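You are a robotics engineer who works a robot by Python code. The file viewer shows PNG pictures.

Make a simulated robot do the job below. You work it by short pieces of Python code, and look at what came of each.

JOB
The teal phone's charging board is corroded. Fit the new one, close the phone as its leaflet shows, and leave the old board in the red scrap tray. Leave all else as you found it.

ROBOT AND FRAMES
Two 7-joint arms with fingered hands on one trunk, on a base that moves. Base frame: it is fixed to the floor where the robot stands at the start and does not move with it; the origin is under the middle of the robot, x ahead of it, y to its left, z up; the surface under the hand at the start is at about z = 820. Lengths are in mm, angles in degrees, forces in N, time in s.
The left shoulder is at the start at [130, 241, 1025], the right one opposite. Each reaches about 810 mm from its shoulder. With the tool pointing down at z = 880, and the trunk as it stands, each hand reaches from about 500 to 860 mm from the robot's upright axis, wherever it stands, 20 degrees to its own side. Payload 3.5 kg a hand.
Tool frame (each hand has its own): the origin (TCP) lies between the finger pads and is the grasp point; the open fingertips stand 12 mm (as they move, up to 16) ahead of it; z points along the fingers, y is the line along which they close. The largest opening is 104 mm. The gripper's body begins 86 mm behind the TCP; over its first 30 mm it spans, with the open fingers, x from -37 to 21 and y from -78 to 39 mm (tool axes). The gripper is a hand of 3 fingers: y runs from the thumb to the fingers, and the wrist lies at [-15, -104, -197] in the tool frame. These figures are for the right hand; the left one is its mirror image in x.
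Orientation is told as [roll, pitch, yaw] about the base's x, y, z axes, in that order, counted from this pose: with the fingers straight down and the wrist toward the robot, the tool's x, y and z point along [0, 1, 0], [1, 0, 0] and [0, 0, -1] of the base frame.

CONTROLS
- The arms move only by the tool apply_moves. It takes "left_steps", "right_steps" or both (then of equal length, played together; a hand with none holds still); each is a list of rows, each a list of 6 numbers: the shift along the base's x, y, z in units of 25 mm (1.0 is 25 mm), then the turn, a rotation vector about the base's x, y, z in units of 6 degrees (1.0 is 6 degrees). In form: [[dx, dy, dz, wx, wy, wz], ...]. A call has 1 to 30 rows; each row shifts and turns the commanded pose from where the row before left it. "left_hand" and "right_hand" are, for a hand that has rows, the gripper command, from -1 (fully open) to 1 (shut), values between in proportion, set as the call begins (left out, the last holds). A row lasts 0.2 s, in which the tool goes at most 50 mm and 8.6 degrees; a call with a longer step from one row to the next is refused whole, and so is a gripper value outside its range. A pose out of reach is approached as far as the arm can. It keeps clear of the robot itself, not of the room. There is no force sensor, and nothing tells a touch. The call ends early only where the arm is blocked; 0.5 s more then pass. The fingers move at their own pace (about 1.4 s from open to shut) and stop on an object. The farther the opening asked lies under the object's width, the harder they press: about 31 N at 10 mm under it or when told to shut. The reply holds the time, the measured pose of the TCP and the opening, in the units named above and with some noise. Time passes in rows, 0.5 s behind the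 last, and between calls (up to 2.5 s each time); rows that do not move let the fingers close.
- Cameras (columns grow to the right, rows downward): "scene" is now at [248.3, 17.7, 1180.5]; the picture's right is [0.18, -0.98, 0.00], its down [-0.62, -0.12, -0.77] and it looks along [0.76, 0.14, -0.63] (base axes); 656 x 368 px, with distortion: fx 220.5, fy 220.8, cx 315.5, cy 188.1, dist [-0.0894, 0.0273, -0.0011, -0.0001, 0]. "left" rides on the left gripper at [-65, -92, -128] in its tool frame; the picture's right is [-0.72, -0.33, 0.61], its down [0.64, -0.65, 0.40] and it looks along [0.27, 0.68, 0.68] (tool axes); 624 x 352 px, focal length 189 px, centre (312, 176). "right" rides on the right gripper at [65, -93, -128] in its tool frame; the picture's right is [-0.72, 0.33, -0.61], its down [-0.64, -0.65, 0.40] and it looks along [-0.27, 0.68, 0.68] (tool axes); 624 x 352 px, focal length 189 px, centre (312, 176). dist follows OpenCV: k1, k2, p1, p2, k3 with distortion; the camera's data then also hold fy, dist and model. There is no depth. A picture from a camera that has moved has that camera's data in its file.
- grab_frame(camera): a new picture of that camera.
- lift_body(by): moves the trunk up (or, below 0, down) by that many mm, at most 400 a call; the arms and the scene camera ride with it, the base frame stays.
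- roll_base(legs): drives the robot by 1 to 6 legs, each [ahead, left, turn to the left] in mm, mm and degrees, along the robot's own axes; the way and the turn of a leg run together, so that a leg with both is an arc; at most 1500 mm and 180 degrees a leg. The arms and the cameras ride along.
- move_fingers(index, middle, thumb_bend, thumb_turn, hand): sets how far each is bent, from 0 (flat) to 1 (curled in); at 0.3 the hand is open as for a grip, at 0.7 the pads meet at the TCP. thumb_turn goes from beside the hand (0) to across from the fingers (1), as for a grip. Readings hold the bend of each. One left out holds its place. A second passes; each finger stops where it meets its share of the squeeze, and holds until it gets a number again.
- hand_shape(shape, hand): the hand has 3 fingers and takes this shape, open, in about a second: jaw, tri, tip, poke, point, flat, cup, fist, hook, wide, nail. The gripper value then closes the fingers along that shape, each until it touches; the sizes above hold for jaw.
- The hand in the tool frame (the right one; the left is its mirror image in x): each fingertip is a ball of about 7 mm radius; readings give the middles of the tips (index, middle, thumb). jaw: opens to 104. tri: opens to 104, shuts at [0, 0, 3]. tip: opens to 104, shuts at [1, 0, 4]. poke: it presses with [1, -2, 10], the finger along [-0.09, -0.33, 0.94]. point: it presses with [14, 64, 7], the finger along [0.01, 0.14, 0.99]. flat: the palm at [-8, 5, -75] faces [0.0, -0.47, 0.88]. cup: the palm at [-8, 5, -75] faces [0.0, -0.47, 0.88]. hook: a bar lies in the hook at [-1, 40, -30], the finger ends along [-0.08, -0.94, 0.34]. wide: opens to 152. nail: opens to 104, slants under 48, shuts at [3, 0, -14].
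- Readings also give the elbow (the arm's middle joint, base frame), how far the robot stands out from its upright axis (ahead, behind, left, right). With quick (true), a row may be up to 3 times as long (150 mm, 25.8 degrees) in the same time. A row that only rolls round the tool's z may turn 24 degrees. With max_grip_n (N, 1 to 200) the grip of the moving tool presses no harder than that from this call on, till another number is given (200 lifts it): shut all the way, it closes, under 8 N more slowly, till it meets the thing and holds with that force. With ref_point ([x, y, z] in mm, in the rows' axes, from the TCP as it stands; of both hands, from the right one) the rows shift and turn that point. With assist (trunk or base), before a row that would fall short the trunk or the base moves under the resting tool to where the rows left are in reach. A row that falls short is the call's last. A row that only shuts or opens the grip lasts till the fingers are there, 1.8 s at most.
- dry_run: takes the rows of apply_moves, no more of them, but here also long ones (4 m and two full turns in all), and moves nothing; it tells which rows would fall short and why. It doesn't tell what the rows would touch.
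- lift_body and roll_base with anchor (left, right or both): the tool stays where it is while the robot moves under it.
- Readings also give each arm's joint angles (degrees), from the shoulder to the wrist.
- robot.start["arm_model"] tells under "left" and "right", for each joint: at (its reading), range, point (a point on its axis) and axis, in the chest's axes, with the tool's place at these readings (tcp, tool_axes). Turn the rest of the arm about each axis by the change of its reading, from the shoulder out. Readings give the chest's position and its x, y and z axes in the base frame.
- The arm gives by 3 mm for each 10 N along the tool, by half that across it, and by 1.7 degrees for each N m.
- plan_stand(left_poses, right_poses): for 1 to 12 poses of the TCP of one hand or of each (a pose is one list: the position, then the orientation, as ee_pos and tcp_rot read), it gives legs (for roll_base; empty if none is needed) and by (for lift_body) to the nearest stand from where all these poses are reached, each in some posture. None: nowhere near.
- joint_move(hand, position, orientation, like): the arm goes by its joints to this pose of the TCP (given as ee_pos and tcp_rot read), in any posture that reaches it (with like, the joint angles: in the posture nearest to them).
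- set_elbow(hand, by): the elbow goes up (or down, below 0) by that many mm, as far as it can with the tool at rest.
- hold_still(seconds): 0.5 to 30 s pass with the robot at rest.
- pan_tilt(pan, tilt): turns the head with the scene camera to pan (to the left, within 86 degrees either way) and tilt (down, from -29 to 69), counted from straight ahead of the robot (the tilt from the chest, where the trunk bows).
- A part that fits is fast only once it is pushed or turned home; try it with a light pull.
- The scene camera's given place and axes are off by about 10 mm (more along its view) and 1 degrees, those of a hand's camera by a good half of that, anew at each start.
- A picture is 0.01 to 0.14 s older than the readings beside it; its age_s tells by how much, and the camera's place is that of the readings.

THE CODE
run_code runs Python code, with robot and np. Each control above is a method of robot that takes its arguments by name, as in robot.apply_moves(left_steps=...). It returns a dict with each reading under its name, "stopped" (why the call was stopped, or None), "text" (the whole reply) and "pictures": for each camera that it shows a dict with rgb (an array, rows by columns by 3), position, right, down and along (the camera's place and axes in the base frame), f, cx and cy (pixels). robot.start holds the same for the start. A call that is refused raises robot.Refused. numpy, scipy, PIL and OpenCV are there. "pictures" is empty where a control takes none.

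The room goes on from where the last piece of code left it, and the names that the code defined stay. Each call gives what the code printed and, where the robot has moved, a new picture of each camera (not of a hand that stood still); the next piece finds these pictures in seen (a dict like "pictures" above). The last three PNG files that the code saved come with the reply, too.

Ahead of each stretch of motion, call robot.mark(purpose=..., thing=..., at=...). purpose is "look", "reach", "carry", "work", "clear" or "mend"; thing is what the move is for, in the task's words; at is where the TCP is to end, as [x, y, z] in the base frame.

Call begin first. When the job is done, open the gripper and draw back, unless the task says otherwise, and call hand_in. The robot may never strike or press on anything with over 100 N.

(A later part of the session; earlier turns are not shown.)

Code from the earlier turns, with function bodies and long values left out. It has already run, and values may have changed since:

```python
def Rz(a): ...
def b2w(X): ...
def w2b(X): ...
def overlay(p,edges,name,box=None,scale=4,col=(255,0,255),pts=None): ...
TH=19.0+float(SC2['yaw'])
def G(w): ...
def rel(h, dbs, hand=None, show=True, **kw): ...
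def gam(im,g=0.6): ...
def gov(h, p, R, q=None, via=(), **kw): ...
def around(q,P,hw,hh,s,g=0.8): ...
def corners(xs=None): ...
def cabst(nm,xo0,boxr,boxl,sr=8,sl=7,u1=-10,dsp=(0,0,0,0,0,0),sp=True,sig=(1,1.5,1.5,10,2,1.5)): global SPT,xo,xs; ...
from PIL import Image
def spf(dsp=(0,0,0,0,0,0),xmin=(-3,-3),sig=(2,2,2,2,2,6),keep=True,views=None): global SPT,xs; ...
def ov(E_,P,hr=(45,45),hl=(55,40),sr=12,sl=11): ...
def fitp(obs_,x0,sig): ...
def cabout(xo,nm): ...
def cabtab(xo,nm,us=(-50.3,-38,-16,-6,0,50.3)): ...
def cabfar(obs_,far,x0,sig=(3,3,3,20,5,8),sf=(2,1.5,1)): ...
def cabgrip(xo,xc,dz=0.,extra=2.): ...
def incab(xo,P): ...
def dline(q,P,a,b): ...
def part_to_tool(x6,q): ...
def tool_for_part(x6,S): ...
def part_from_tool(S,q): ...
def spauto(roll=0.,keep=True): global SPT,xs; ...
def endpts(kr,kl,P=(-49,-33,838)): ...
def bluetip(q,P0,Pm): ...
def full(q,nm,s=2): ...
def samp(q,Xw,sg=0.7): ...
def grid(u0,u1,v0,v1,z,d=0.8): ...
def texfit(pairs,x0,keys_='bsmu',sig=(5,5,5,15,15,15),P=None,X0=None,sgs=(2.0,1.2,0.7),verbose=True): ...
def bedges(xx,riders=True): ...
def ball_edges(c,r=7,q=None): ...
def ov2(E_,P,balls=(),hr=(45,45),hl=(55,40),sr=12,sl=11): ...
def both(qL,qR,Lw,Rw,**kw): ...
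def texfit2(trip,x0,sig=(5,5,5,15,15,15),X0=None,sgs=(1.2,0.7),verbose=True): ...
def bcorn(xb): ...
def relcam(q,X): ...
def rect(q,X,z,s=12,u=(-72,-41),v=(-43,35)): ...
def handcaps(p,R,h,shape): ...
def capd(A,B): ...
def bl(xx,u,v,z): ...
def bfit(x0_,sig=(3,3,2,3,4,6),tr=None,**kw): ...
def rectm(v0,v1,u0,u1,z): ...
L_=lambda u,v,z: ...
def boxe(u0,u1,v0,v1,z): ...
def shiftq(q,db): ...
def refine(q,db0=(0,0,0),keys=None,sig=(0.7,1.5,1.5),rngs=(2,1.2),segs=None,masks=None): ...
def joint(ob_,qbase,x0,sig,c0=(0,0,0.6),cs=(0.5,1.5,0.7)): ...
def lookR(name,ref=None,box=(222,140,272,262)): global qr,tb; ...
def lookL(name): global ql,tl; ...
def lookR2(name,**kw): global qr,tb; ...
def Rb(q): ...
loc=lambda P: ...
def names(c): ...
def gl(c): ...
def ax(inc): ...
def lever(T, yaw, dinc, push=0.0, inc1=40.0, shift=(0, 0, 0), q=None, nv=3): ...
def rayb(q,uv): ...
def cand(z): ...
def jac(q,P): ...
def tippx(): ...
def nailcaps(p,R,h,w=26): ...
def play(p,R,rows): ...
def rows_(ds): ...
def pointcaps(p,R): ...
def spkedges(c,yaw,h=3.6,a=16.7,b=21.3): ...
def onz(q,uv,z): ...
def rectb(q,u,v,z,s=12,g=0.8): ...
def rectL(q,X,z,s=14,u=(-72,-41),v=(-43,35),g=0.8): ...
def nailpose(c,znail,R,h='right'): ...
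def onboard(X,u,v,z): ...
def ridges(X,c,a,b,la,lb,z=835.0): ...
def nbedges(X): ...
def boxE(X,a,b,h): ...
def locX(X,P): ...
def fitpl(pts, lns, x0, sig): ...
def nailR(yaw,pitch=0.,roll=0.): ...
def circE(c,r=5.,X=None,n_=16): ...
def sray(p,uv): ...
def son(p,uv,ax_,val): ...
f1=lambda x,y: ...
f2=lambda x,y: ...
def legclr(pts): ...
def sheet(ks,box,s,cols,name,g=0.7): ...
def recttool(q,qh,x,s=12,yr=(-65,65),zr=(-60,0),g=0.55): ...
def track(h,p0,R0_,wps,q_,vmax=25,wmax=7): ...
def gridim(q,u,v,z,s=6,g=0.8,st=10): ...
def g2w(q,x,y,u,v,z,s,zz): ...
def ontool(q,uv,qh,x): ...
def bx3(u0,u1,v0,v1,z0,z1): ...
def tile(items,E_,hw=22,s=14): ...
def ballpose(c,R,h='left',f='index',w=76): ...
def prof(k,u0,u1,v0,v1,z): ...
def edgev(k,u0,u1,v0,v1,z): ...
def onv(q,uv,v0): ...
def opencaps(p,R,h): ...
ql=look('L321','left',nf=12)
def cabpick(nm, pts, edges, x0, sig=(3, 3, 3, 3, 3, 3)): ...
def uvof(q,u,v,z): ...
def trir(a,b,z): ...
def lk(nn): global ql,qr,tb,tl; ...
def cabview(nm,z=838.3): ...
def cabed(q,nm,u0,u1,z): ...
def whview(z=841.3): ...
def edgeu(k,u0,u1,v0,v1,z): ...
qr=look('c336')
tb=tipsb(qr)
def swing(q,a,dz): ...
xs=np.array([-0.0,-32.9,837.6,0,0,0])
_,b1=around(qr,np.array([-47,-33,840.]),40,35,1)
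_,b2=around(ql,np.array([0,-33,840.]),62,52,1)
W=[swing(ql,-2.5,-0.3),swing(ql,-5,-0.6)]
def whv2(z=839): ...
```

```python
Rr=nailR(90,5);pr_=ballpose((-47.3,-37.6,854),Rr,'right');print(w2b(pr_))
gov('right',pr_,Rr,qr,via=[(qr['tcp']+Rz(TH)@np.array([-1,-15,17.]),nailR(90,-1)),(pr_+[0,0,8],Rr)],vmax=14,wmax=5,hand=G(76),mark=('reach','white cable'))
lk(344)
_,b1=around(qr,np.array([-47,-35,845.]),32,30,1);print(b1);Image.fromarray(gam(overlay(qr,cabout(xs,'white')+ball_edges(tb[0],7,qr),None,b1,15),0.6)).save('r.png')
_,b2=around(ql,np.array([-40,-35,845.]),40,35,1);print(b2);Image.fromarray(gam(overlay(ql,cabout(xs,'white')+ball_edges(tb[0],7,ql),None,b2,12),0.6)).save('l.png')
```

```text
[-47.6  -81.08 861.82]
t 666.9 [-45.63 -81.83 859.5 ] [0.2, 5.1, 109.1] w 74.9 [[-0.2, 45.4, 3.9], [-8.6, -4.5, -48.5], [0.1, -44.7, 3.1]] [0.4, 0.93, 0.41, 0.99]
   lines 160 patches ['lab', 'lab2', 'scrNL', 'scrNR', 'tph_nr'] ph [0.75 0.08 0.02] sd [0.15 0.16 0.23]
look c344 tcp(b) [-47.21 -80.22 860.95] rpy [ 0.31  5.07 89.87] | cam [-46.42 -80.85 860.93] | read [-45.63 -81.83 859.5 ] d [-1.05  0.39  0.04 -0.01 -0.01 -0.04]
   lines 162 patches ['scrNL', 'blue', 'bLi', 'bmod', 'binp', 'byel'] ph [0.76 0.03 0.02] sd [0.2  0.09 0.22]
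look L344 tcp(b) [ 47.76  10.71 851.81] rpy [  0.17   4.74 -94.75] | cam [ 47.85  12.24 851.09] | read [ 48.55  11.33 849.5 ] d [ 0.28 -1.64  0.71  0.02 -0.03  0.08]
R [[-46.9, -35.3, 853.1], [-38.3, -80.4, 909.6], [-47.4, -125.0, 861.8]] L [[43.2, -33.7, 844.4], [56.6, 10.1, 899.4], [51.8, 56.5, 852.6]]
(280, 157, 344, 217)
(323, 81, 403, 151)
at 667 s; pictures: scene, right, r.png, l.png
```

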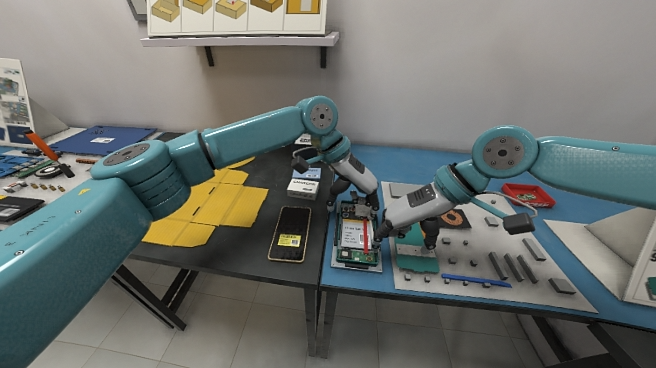

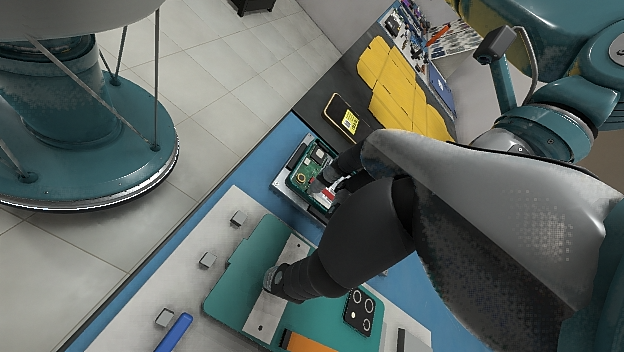

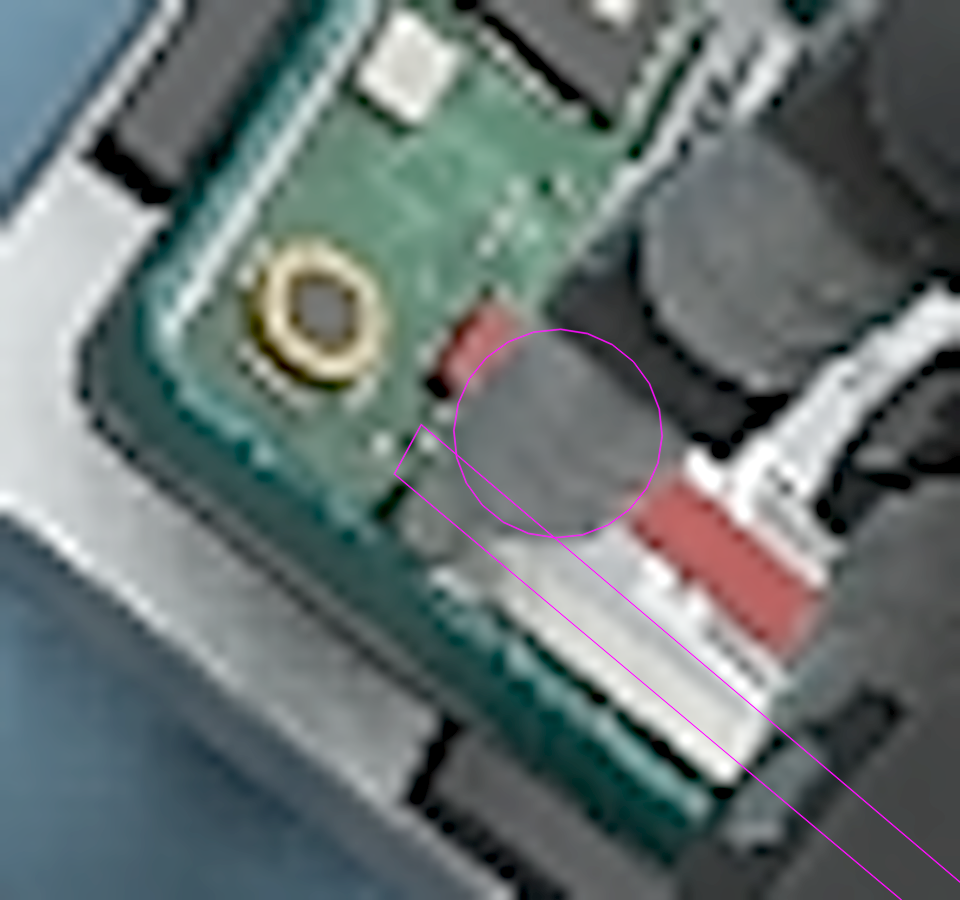

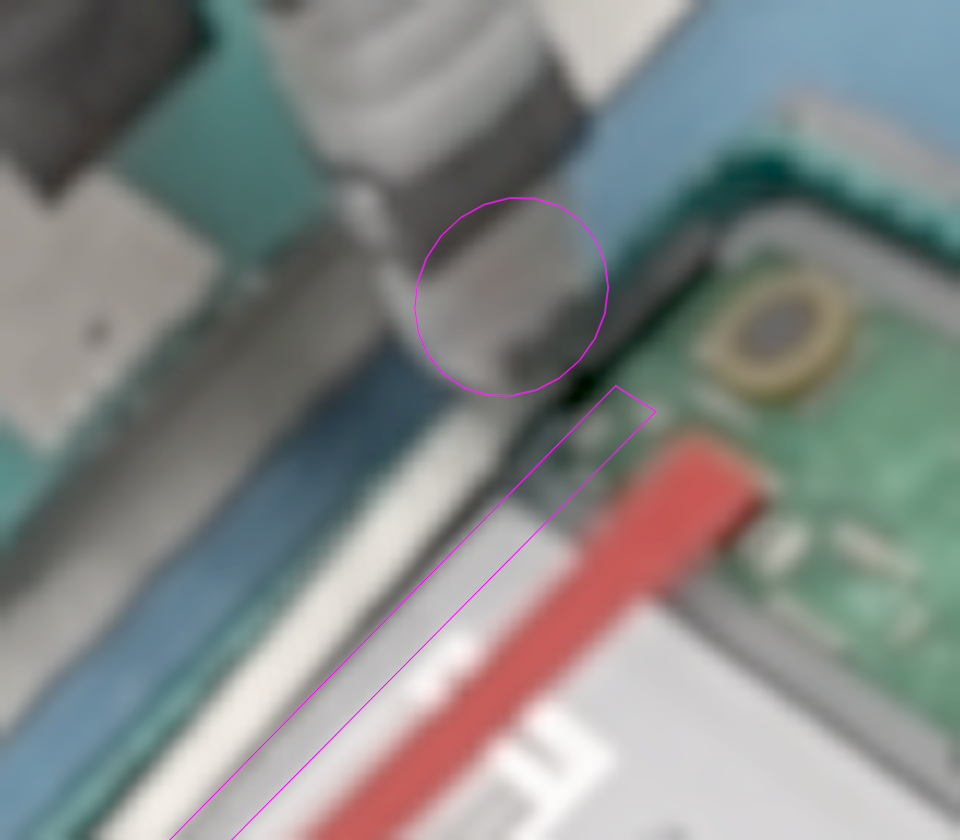

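```python
robot.mark(purpose='work',thing='white cable',at=[float(x) for x in b2w(w2b(qr['tcp'])+[-0.5,3,-7])])
rel('right',[(-0.3,-1.6,-1.5),(-0.2,-0.6,-2.5),(0,0,-2.2),(0,0,0),(0,1.2,0),(0,1.3,-0.3),(0,1.3,-0.6),(0,1.2,-0.8),(0,0,0)])
lk(345);whv2()
```

```text
t 669.2 stop None [-46.94 -80.1  854.9 ] [0.3, 4.9, 109.1] w 71.8 [[0.4, 43.6, 4.7], [-8.6, -4.5, -48.5], [0.1, -44.7, 3.1]]
   lines 159 patches ['lab', 'lab2', 'scrNR', 'tph_nr'] ph [0.75 0.08 0.02] sd [0.14 0.15 0.23]
look c345 tcp(b) [-48.34 -78.93 854.44] rpy [ 0.3   4.89 89.91] | cam [-47.3  -78.32 855.4 ] | read [-46.94 -80.1  854.9 ] d [-0.8  -0.88 -0.94 -0.01  0.   -0.02]
   lines 158 patches ['scrNL', 'blue', 'bLi', 'bmod', 'binp', 'byel'] ph [0.83 0.09 0.01] sd [0.21 0.1  0.24]
look L345 tcp(b) [ 47.68  10.6  852.02] rpy [  0.16   4.73 -94.73] | cam [ 47.62  12.15 851.28] | read [ 48.29  11.2  849.8 ] d [ 0.42 -1.59  0.71  0.01 -0.03  0.08]
R [[-48.7, -35.9, 846.0], [-39.5, -79.3, 903.1], [-48.5, -123.7, 855.2]] L [[43.1, -33.8, 844.6], [56.5, 9.9, 899.6], [51.7, 56.4, 852.8]]
at 669 s; pictures: scene, right, r.png, l.png, a.png
```

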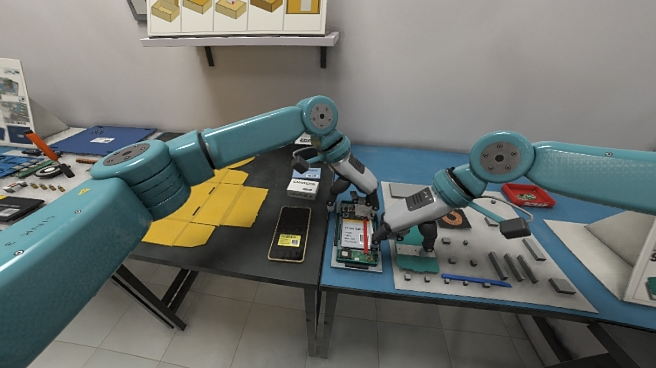

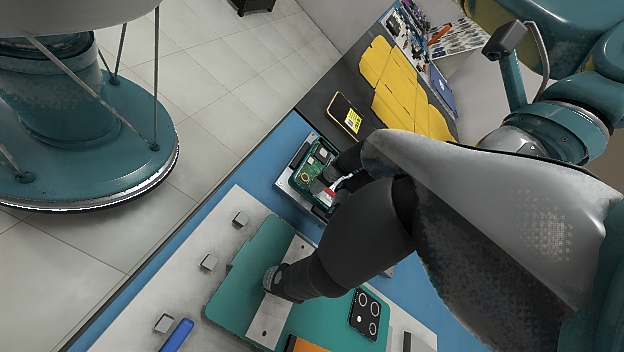

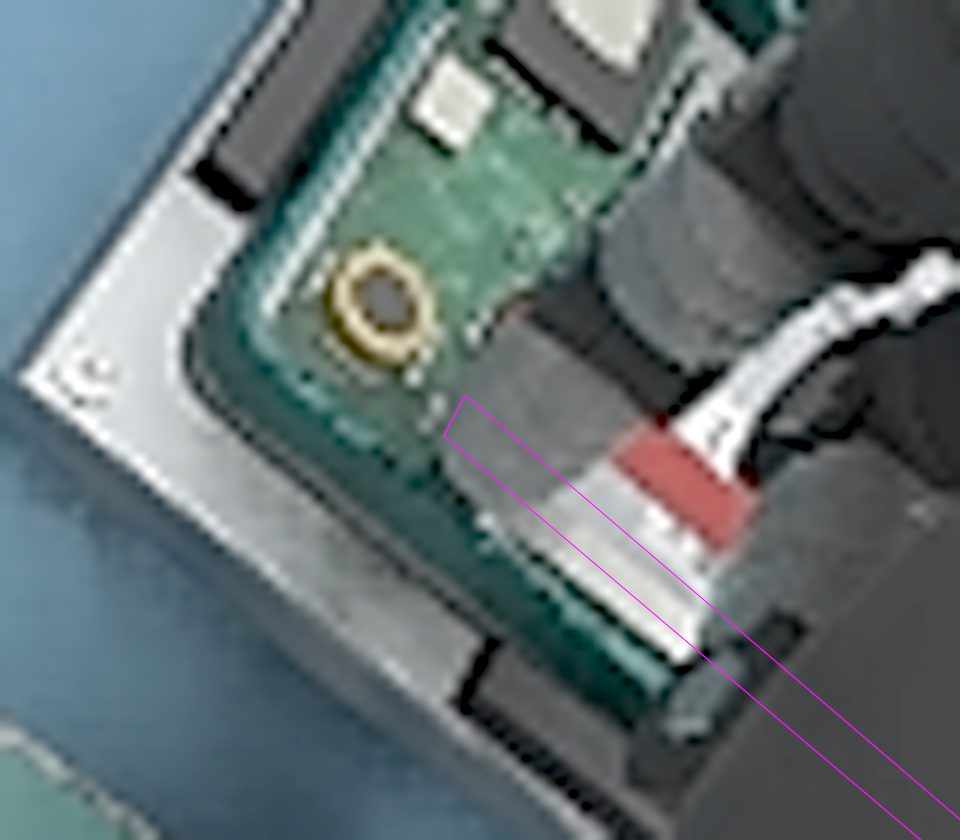

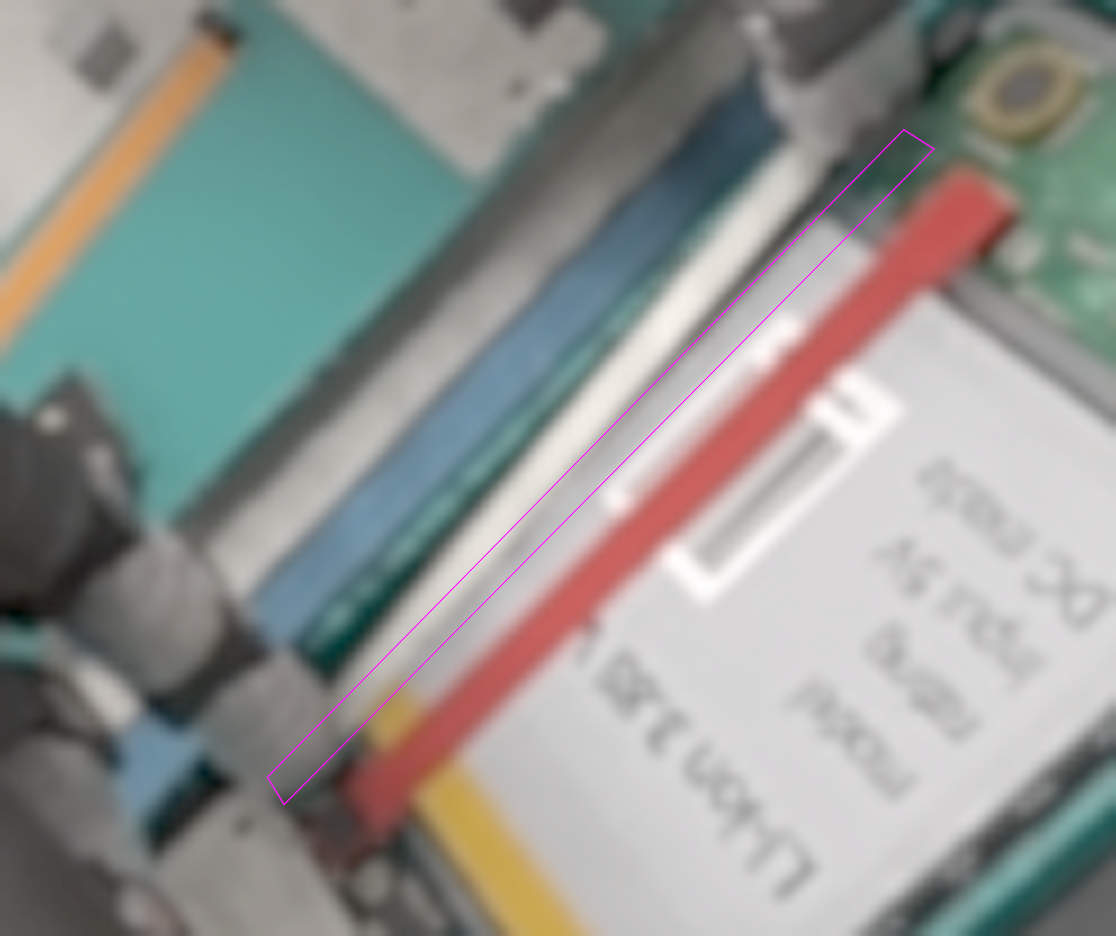

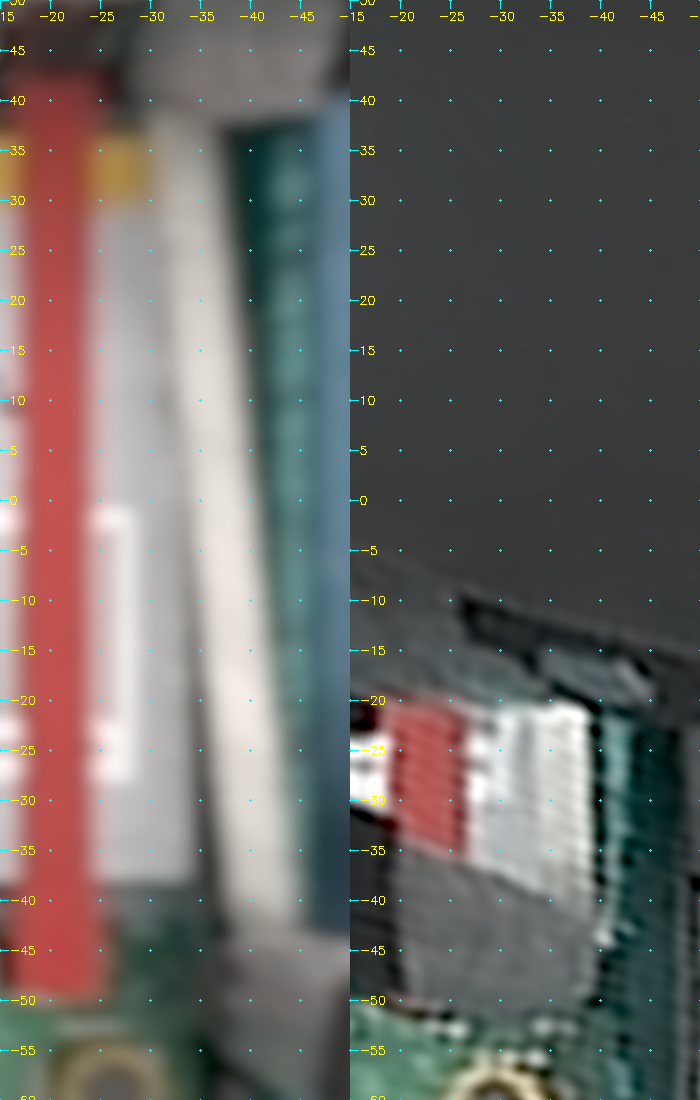

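```python
rel('right',[(0,1.0,0),(0,1.0,0),(0,1.0,0),(0,0,0)])
lk(346);whv2()
```

```text
t 670.2 stop None [-47.72 -77.5  852.4 ] [0.3, 5.0, 109.1] w 74.0 [[-0.3, 44.9, 4.1], [-8.6, -4.5, -48.5], [0.1, -44.7, 3.1]]
   lines 157 patches ['lab2', 'scrNL', 'scrNR', 'tph_nr'] ph [0.75 0.08 0.02] sd [0.14 0.16 0.23]
look c346 tcp(b) [-48.23 -75.88 853.6 ] rpy [ 0.35  5.14 89.93] | cam [-48.1  -75.51 854.36] | read [-47.72 -77.5  852.4 ] d [-0.03 -0.38 -0.76  0.01  0.03 -0.06]
   lines 156 patches ['scrNL', 'blue', 'bLi', 'bmod', 'binp', 'byel'] ph [0.69 0.01 0.03] sd [0.2  0.1  0.23]
look L346 tcp(b) [ 47.88  10.61 852.17] rpy [  0.18   4.65 -94.72] | cam [ 47.96  12.19 851.62] | read [ 48.61  11.2  850.1 ] d [ 0.3  -1.64  0.52  0.01 -0.03  0.08]
R [[-47.9, -31.5, 845.5], [-39.3, -76.0, 902.3], [-48.4, -120.7, 854.5]] L [[43.3, -33.8, 844.8], [56.7, 10.0, 899.8], [51.9, 56.4, 852.9]]
at 670 s; pictures: scene, left, r.png, l.png, a.png
```

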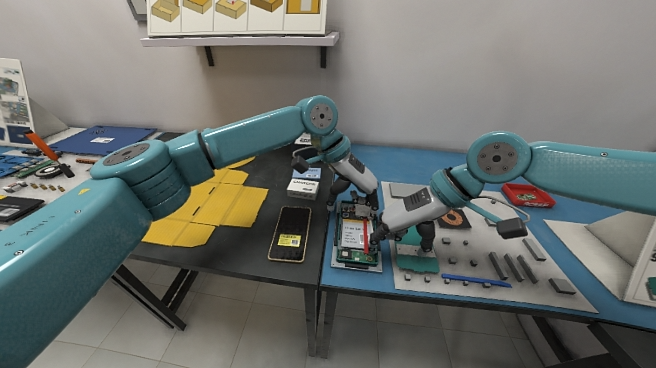

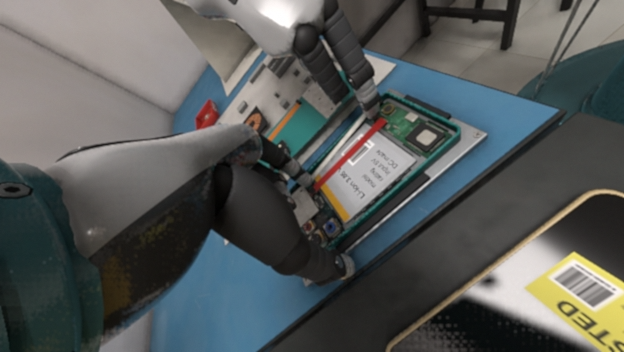

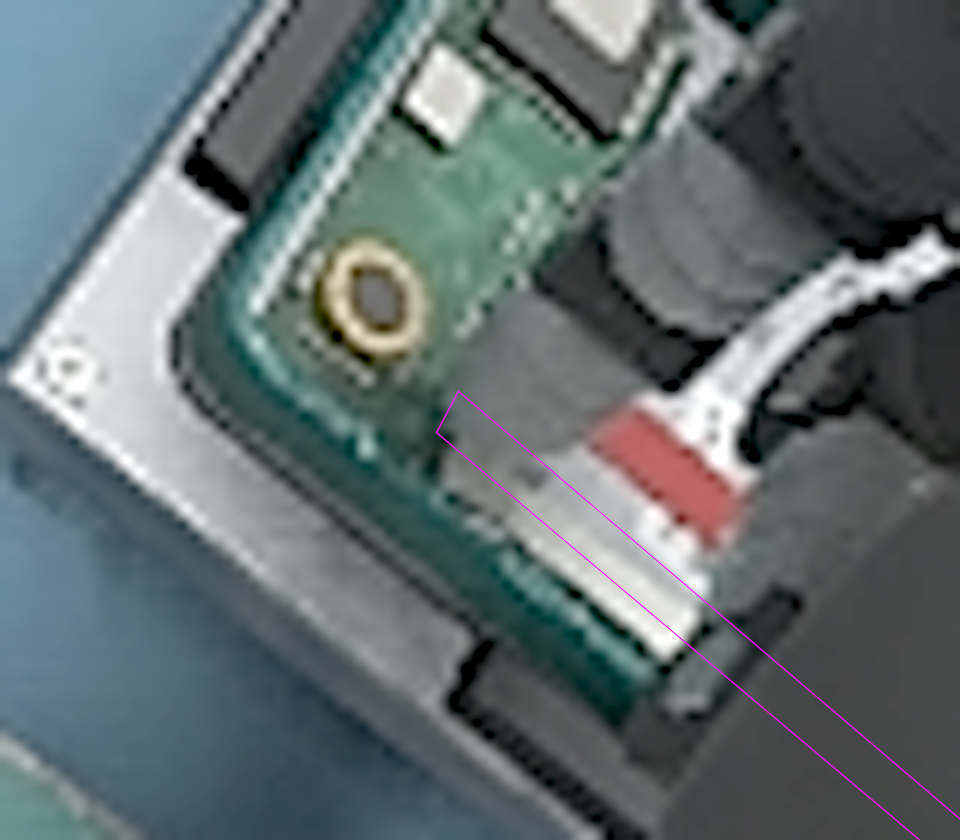

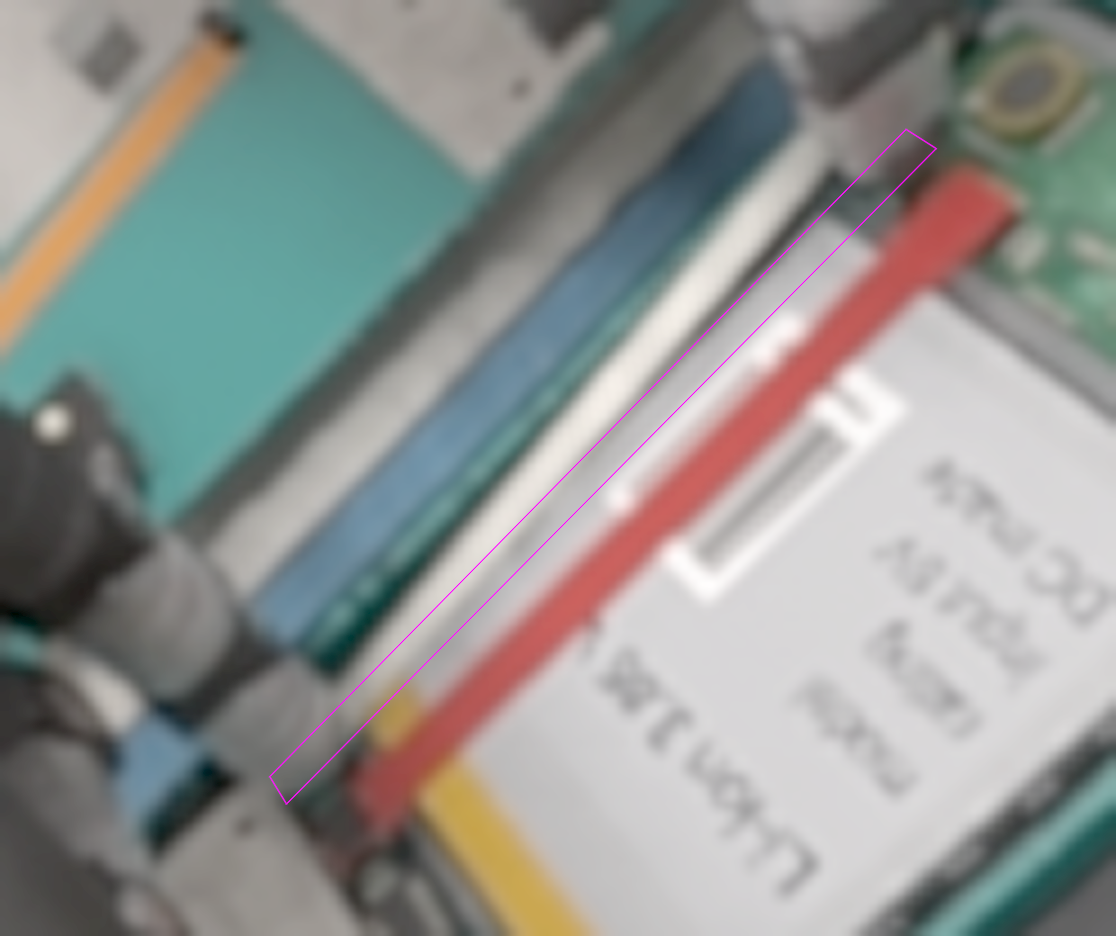

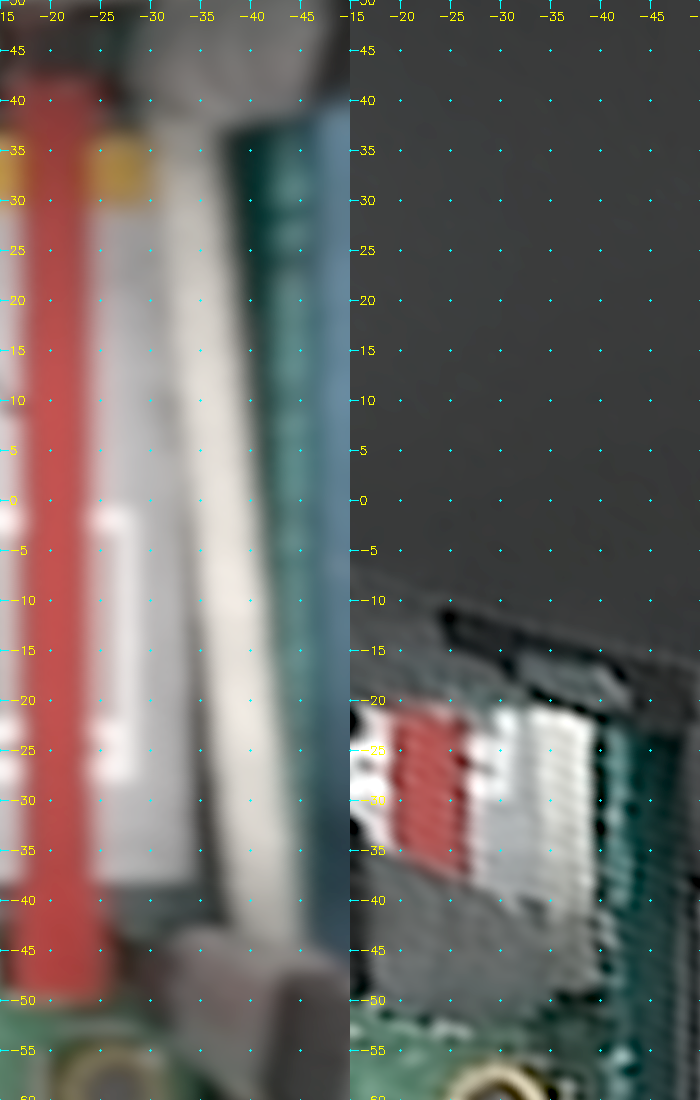

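```python
Rr=nailR(90,1.5);pr_=ballpose((-12,-37.3,852.5),Rr,'right');print(w2b(pr_))
Lw=[(ql['tcp']+[0,0,14],ql['Rt']),(b2w(np.array([105,-15,880.])),nailR(-90,3))]
Rw=[(qr['tcp']+Rz(TH)@np.array([1,1,9.]),qr['Rt']),(pr_+Rz(TH)@np.array([-8,1,4.]),Rr),(pr_,Rr)]
r=both(ql,qr,Lw,Rw,vL=16,vR=11,wL=5,wR=5,fR=1,mark=('mend','white cable','right'));print(r['stopped'])
lk(347);whv2()
Image.fromarray(gridim(ql,(25,65),(-48,-12),838.5,s=22,g=0.7,st=5)).save('r.png')
```

```text
[-12.3  -81.18 857.65]
t 671.9 stopped None
  left [754.7, 193.0, 877.5] [-0.1, 3.3, -71.0] w 79.1 nail q [109.4, -0.1, -76.6, 38.5, 106.1, -77.5, -50.7]
  right [667.6, 88.2, 858.5] [-0.4, 1.2, 109.2] w 75.2 nail q [119.1, 40.0, -99.3, 96.0, 122.2, -59.3, -44.5]
None
   lines 177 patches ['lab', 'lab2', 'scrNR', 'tph_nr'] ph [0.75 0.08 0.02] sd [0.17 0.13 0.17]
look c347 tcp(b) [-11.76 -80.83 859.02] rpy [-0.45  1.23 89.91] | cam [-12.04 -82.34 858.75] | read [-10.35 -83.03 858.5 ] d [-0.28  1.57  0.29  0.    0.05 -0.09]
   lines 201 patches ['scrFL', 'blue', 'dark', 'pcb', 'bLi', 'bmod', 'binp', 'byel'] ph [ 0.87 -0.21  0.04] sd [0.23 0.12 0.2 ]
look L347 tcp(b) [106.02 -15.1  879.13] rpy [  0.09   3.34 -90.25] | cam [105.06 -14.79 876.98] | read [106.43 -12.81 877.5 ] d [ 0.94  0.08  2.09 -0.04 -0.01  0.04]
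R [[-11.4, -36.0, 854.0], [-3.5, -84.3, 907.7], [-11.9, -125.6, 856.9]] L [[104.9, -59.9, 872.8], [115.0, -13.9, 926.7], [106.4, 30.9, 878.8]]
at 672 s; pictures: scene, right, left, l.png, a.png, r.png
```

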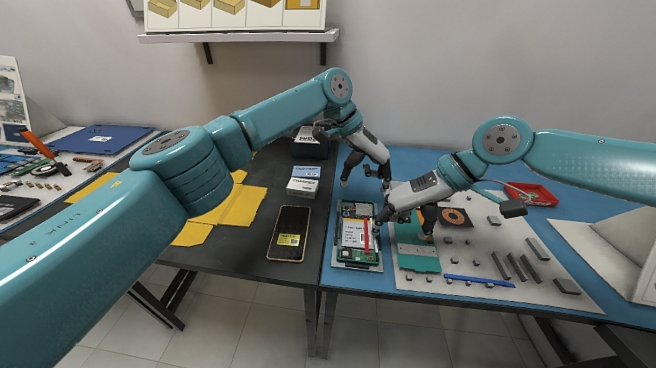

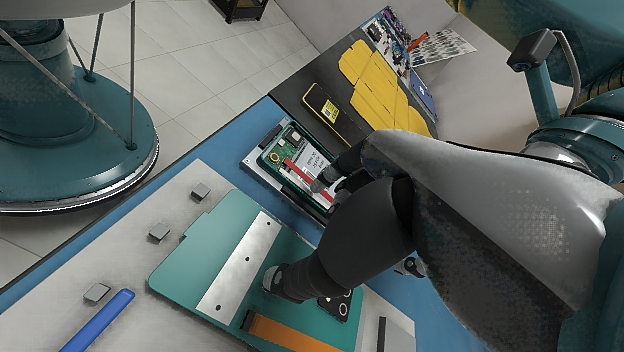

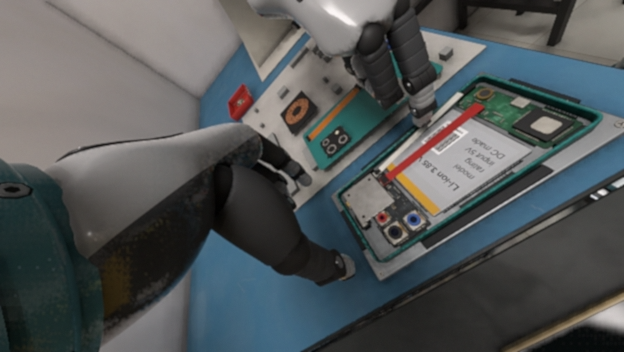

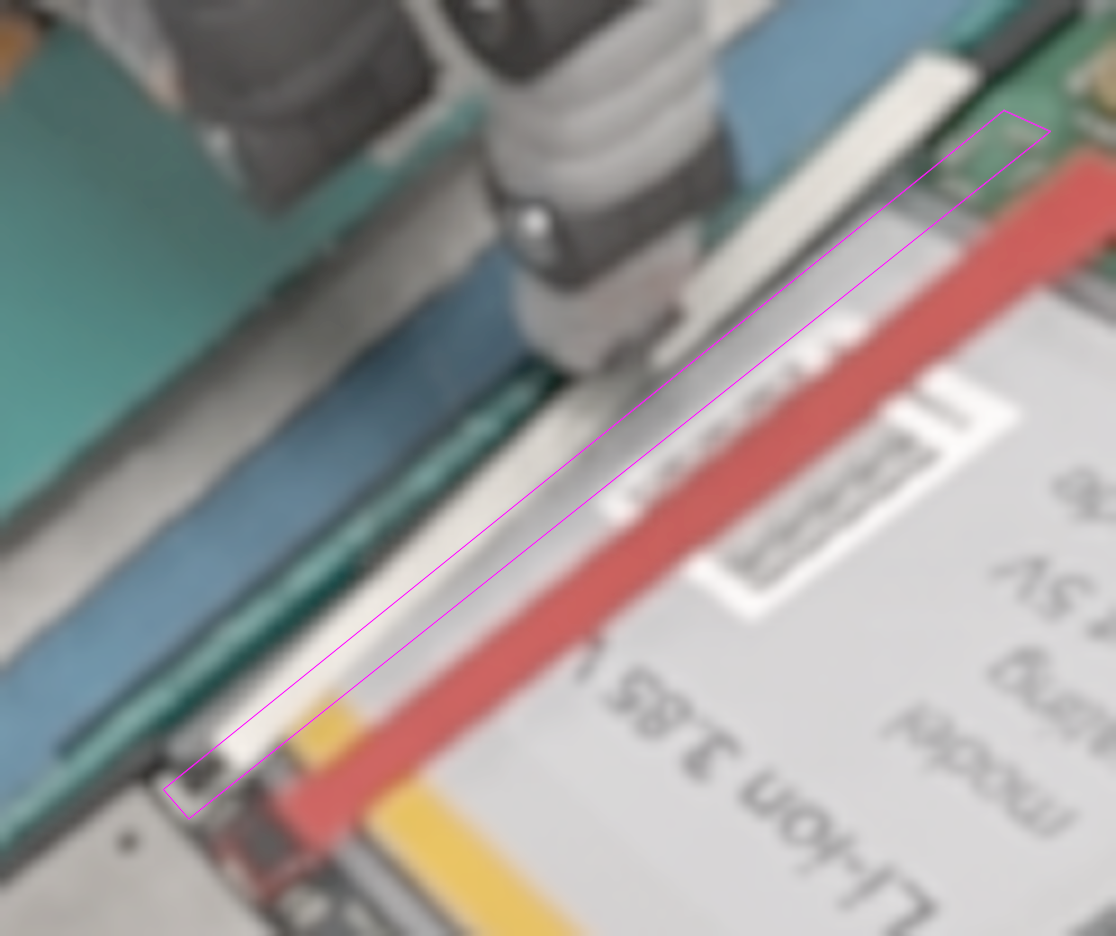

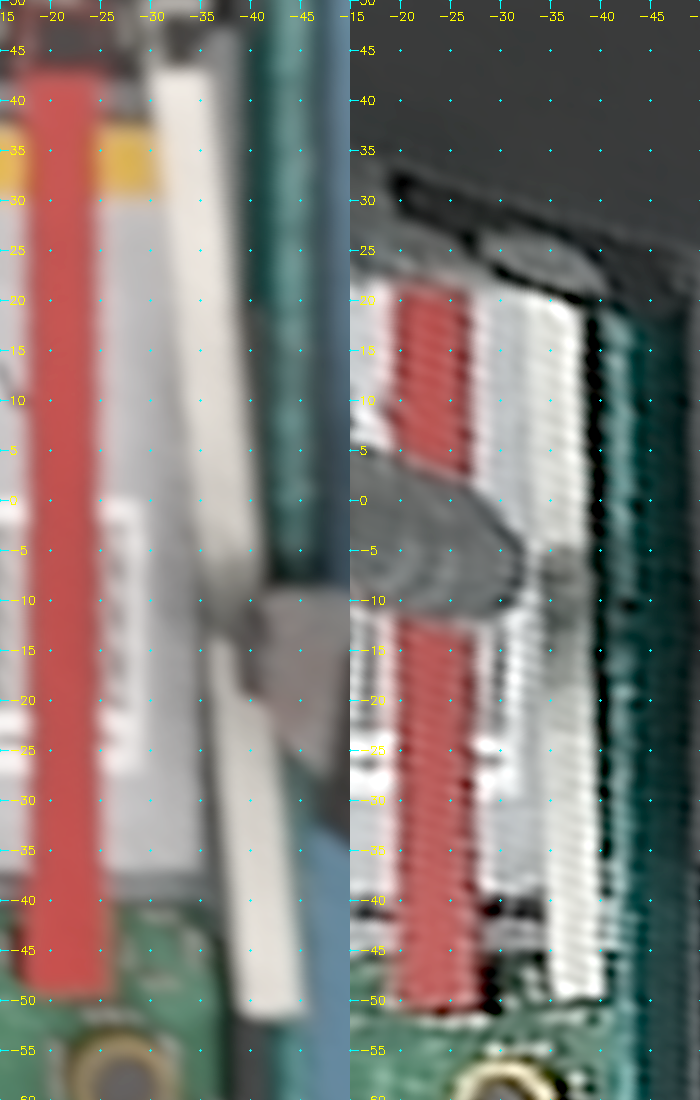

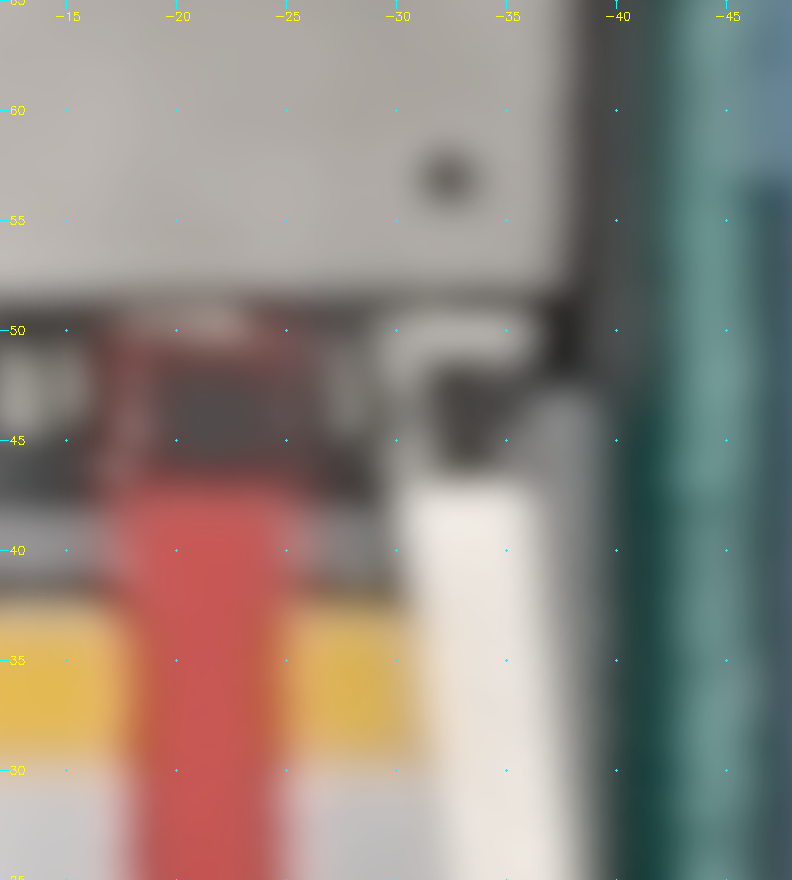

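```python
robot.mark(purpose='work',thing='white cable',at=[float(x) for x in b2w(w2b(qr['tcp'])+[0,3,-9])])
rel('right',[(0,-1.3,-2.5),(0,-0.5,-3.5),(0,0,-2.5),(0,0,0),(0,1.2,0),(0,1.3,0),(0,1.3,-0.3),(0,0.7,-0.3),(0,0,0)])
lk(348);whv2()
```

```text
t 674.2 stop None [-11.35 -77.7  849.4 ] [-0.5, 0.9, 109.2] w 76.7 [[0.3, 42.7, 4.9], [-8.6, -4.5, -48.5], [0.1, -44.7, 3.1]]
   lines 183 patches ['lab', 'lab2', 'scrNR', 'tph_nr'] ph [0.75 0.08 0.02] sd [0.16 0.12 0.16]
look c348 tcp(b) [-12.15 -78.37 850.06] rpy [-0.43  0.89 89.91] | cam [-12.48 -77.37 849.56] | read [-11.35 -77.7  849.4 ] d [ 0.43 -0.75  0.51 -0.03 -0.07 -0.04]
   lines 205 patches ['scrFL', 'blue', 'dark', 'pcb', 'bLi', 'bmod', 'binp', 'byel'] ph [ 0.86 -0.08  0.02] sd [0.23 0.11 0.2 ]
look L348 tcp(b) [105.55 -15.43 879.01] rpy [  0.15   3.35 -90.23] | cam [104.68 -15.08 876.82] | read [106.01 -13.09 877.4 ] d [ 0.88  0.02  2.13 -0.05 -0.01  0.03]
R [[-12.3, -35.7, 844.5], [-3.9, -82.1, 898.7], [-12.3, -123.1, 847.7]] L [[104.5, -60.2, 872.7], [114.4, -14.2, 926.6], [105.9, 30.6, 878.7]]
at 674 s; pictures: scene, right, r.png, l.png, a.png
```

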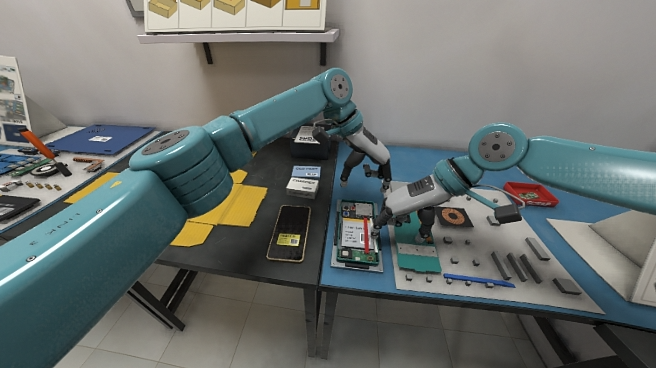

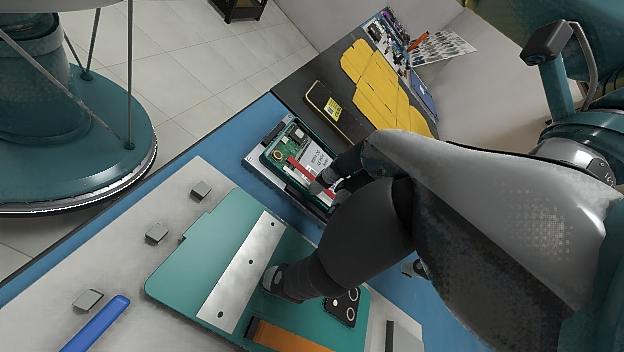

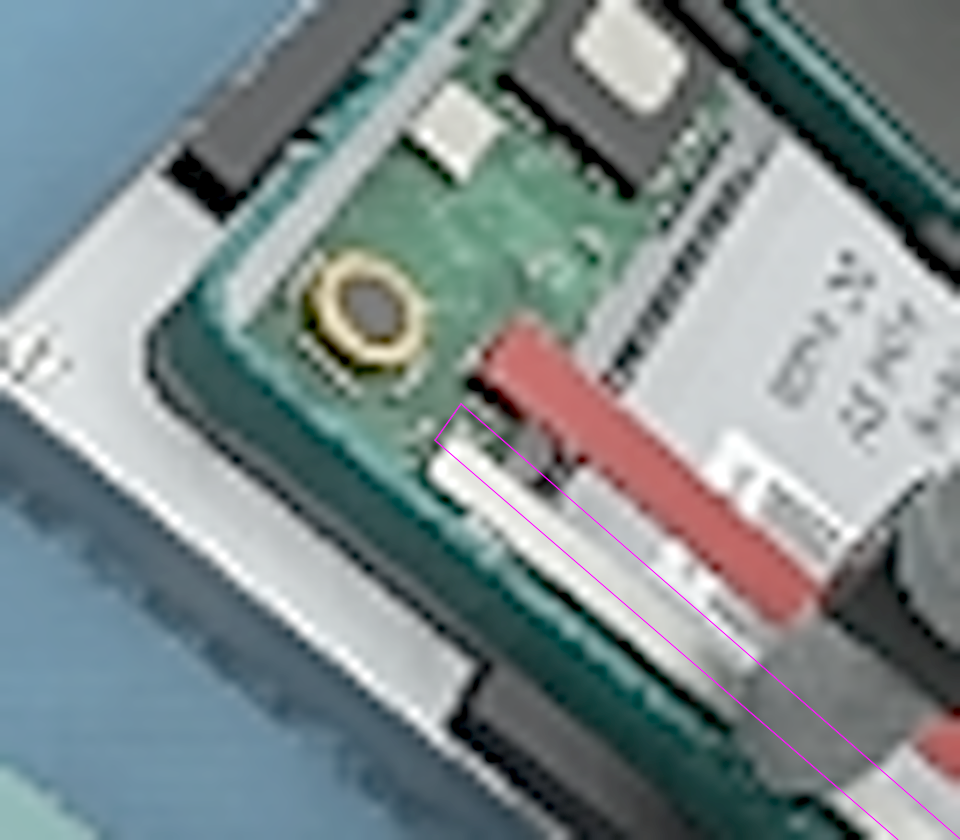

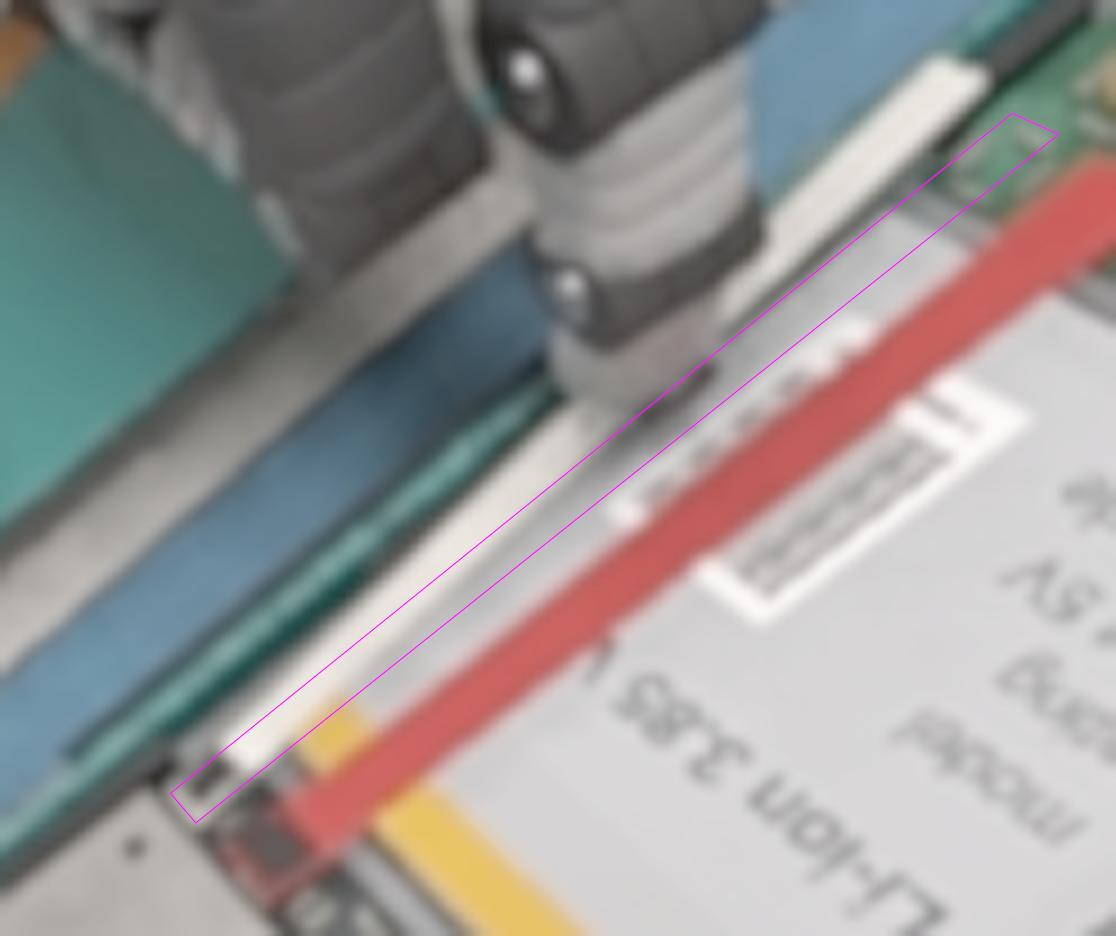

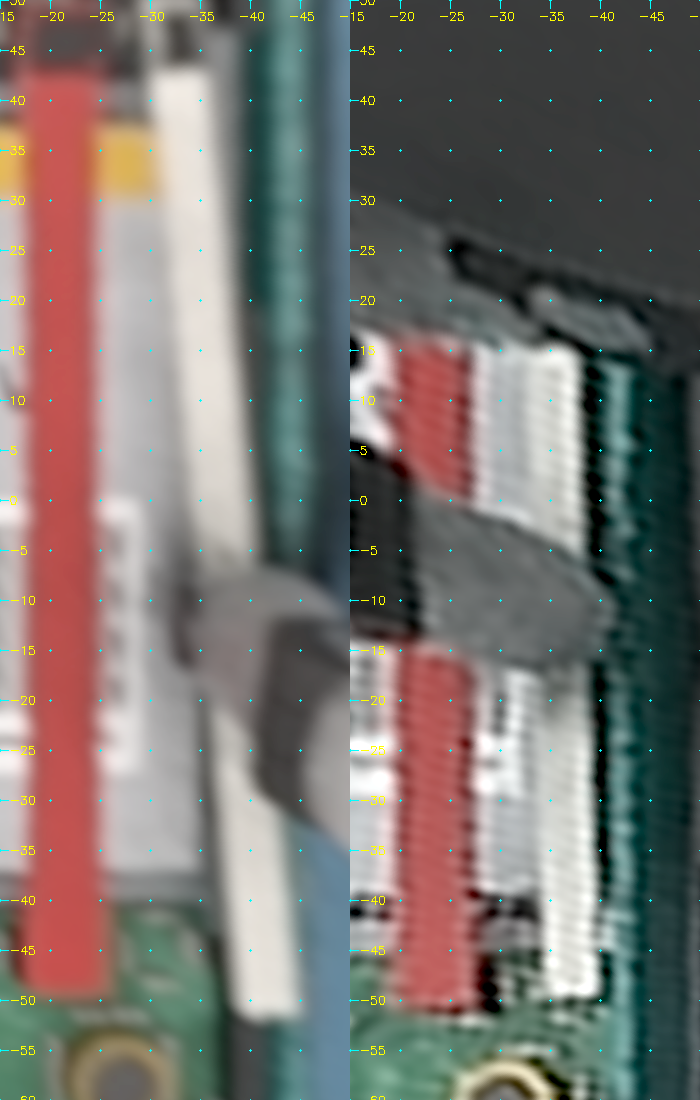

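```python
rel('right',[(0,0.3,-1.5),(0,1.1,0),(0,1.1,0),(0,1.0,0),(0,0,0)])
lk(349);whv2()
```

```text
t 675.7 stop None [-12.05 -75.45 846.4 ] [-0.5, 0.9, 109.2] w 76.2 [[0.5, 47.8, 4.3], [-8.6, -4.5, -48.5], [0.1, -44.7, 3.1]]
   lines 184 patches ['lab', 'lab2', 'scrNR', 'tph_nr'] ph [0.75 0.08 0.02] sd [0.15 0.12 0.16]
look c349 tcp(b) [-13.46 -74.8  848.03] rpy [-0.5   0.85 89.77] | cam [-12.03 -75.68 847.28] | read [-12.05 -75.45 846.4 ] d [-1.59  0.32  0.73  0.01 -0.    0.03]
   lines 200 patches ['scrFL', 'blue', 'dark', 'pcb', 'bLi', 'bmod', 'binp', 'byel'] ph [0.85 0.3  0.02] sd [0.23 0.11 0.2 ]
look L349 tcp(b) [105.51 -15.46 878.85] rpy [  0.14   3.35 -90.22] | cam [104.79 -15.01 876.91] | read [106.11 -13.12 877.4 ] d [ 0.76 -0.12  1.87 -0.06 -0.01  0.05]
R [[-13.7, -27.1, 843.0], [-5.3, -78.6, 896.7], [-13.7, -119.5, 845.6]] L [[104.4, -60.3, 872.5], [114.4, -14.3, 926.4], [105.9, 30.5, 878.5]]
at 676 s; pictures: scene, r.png, l.png, a.png
```

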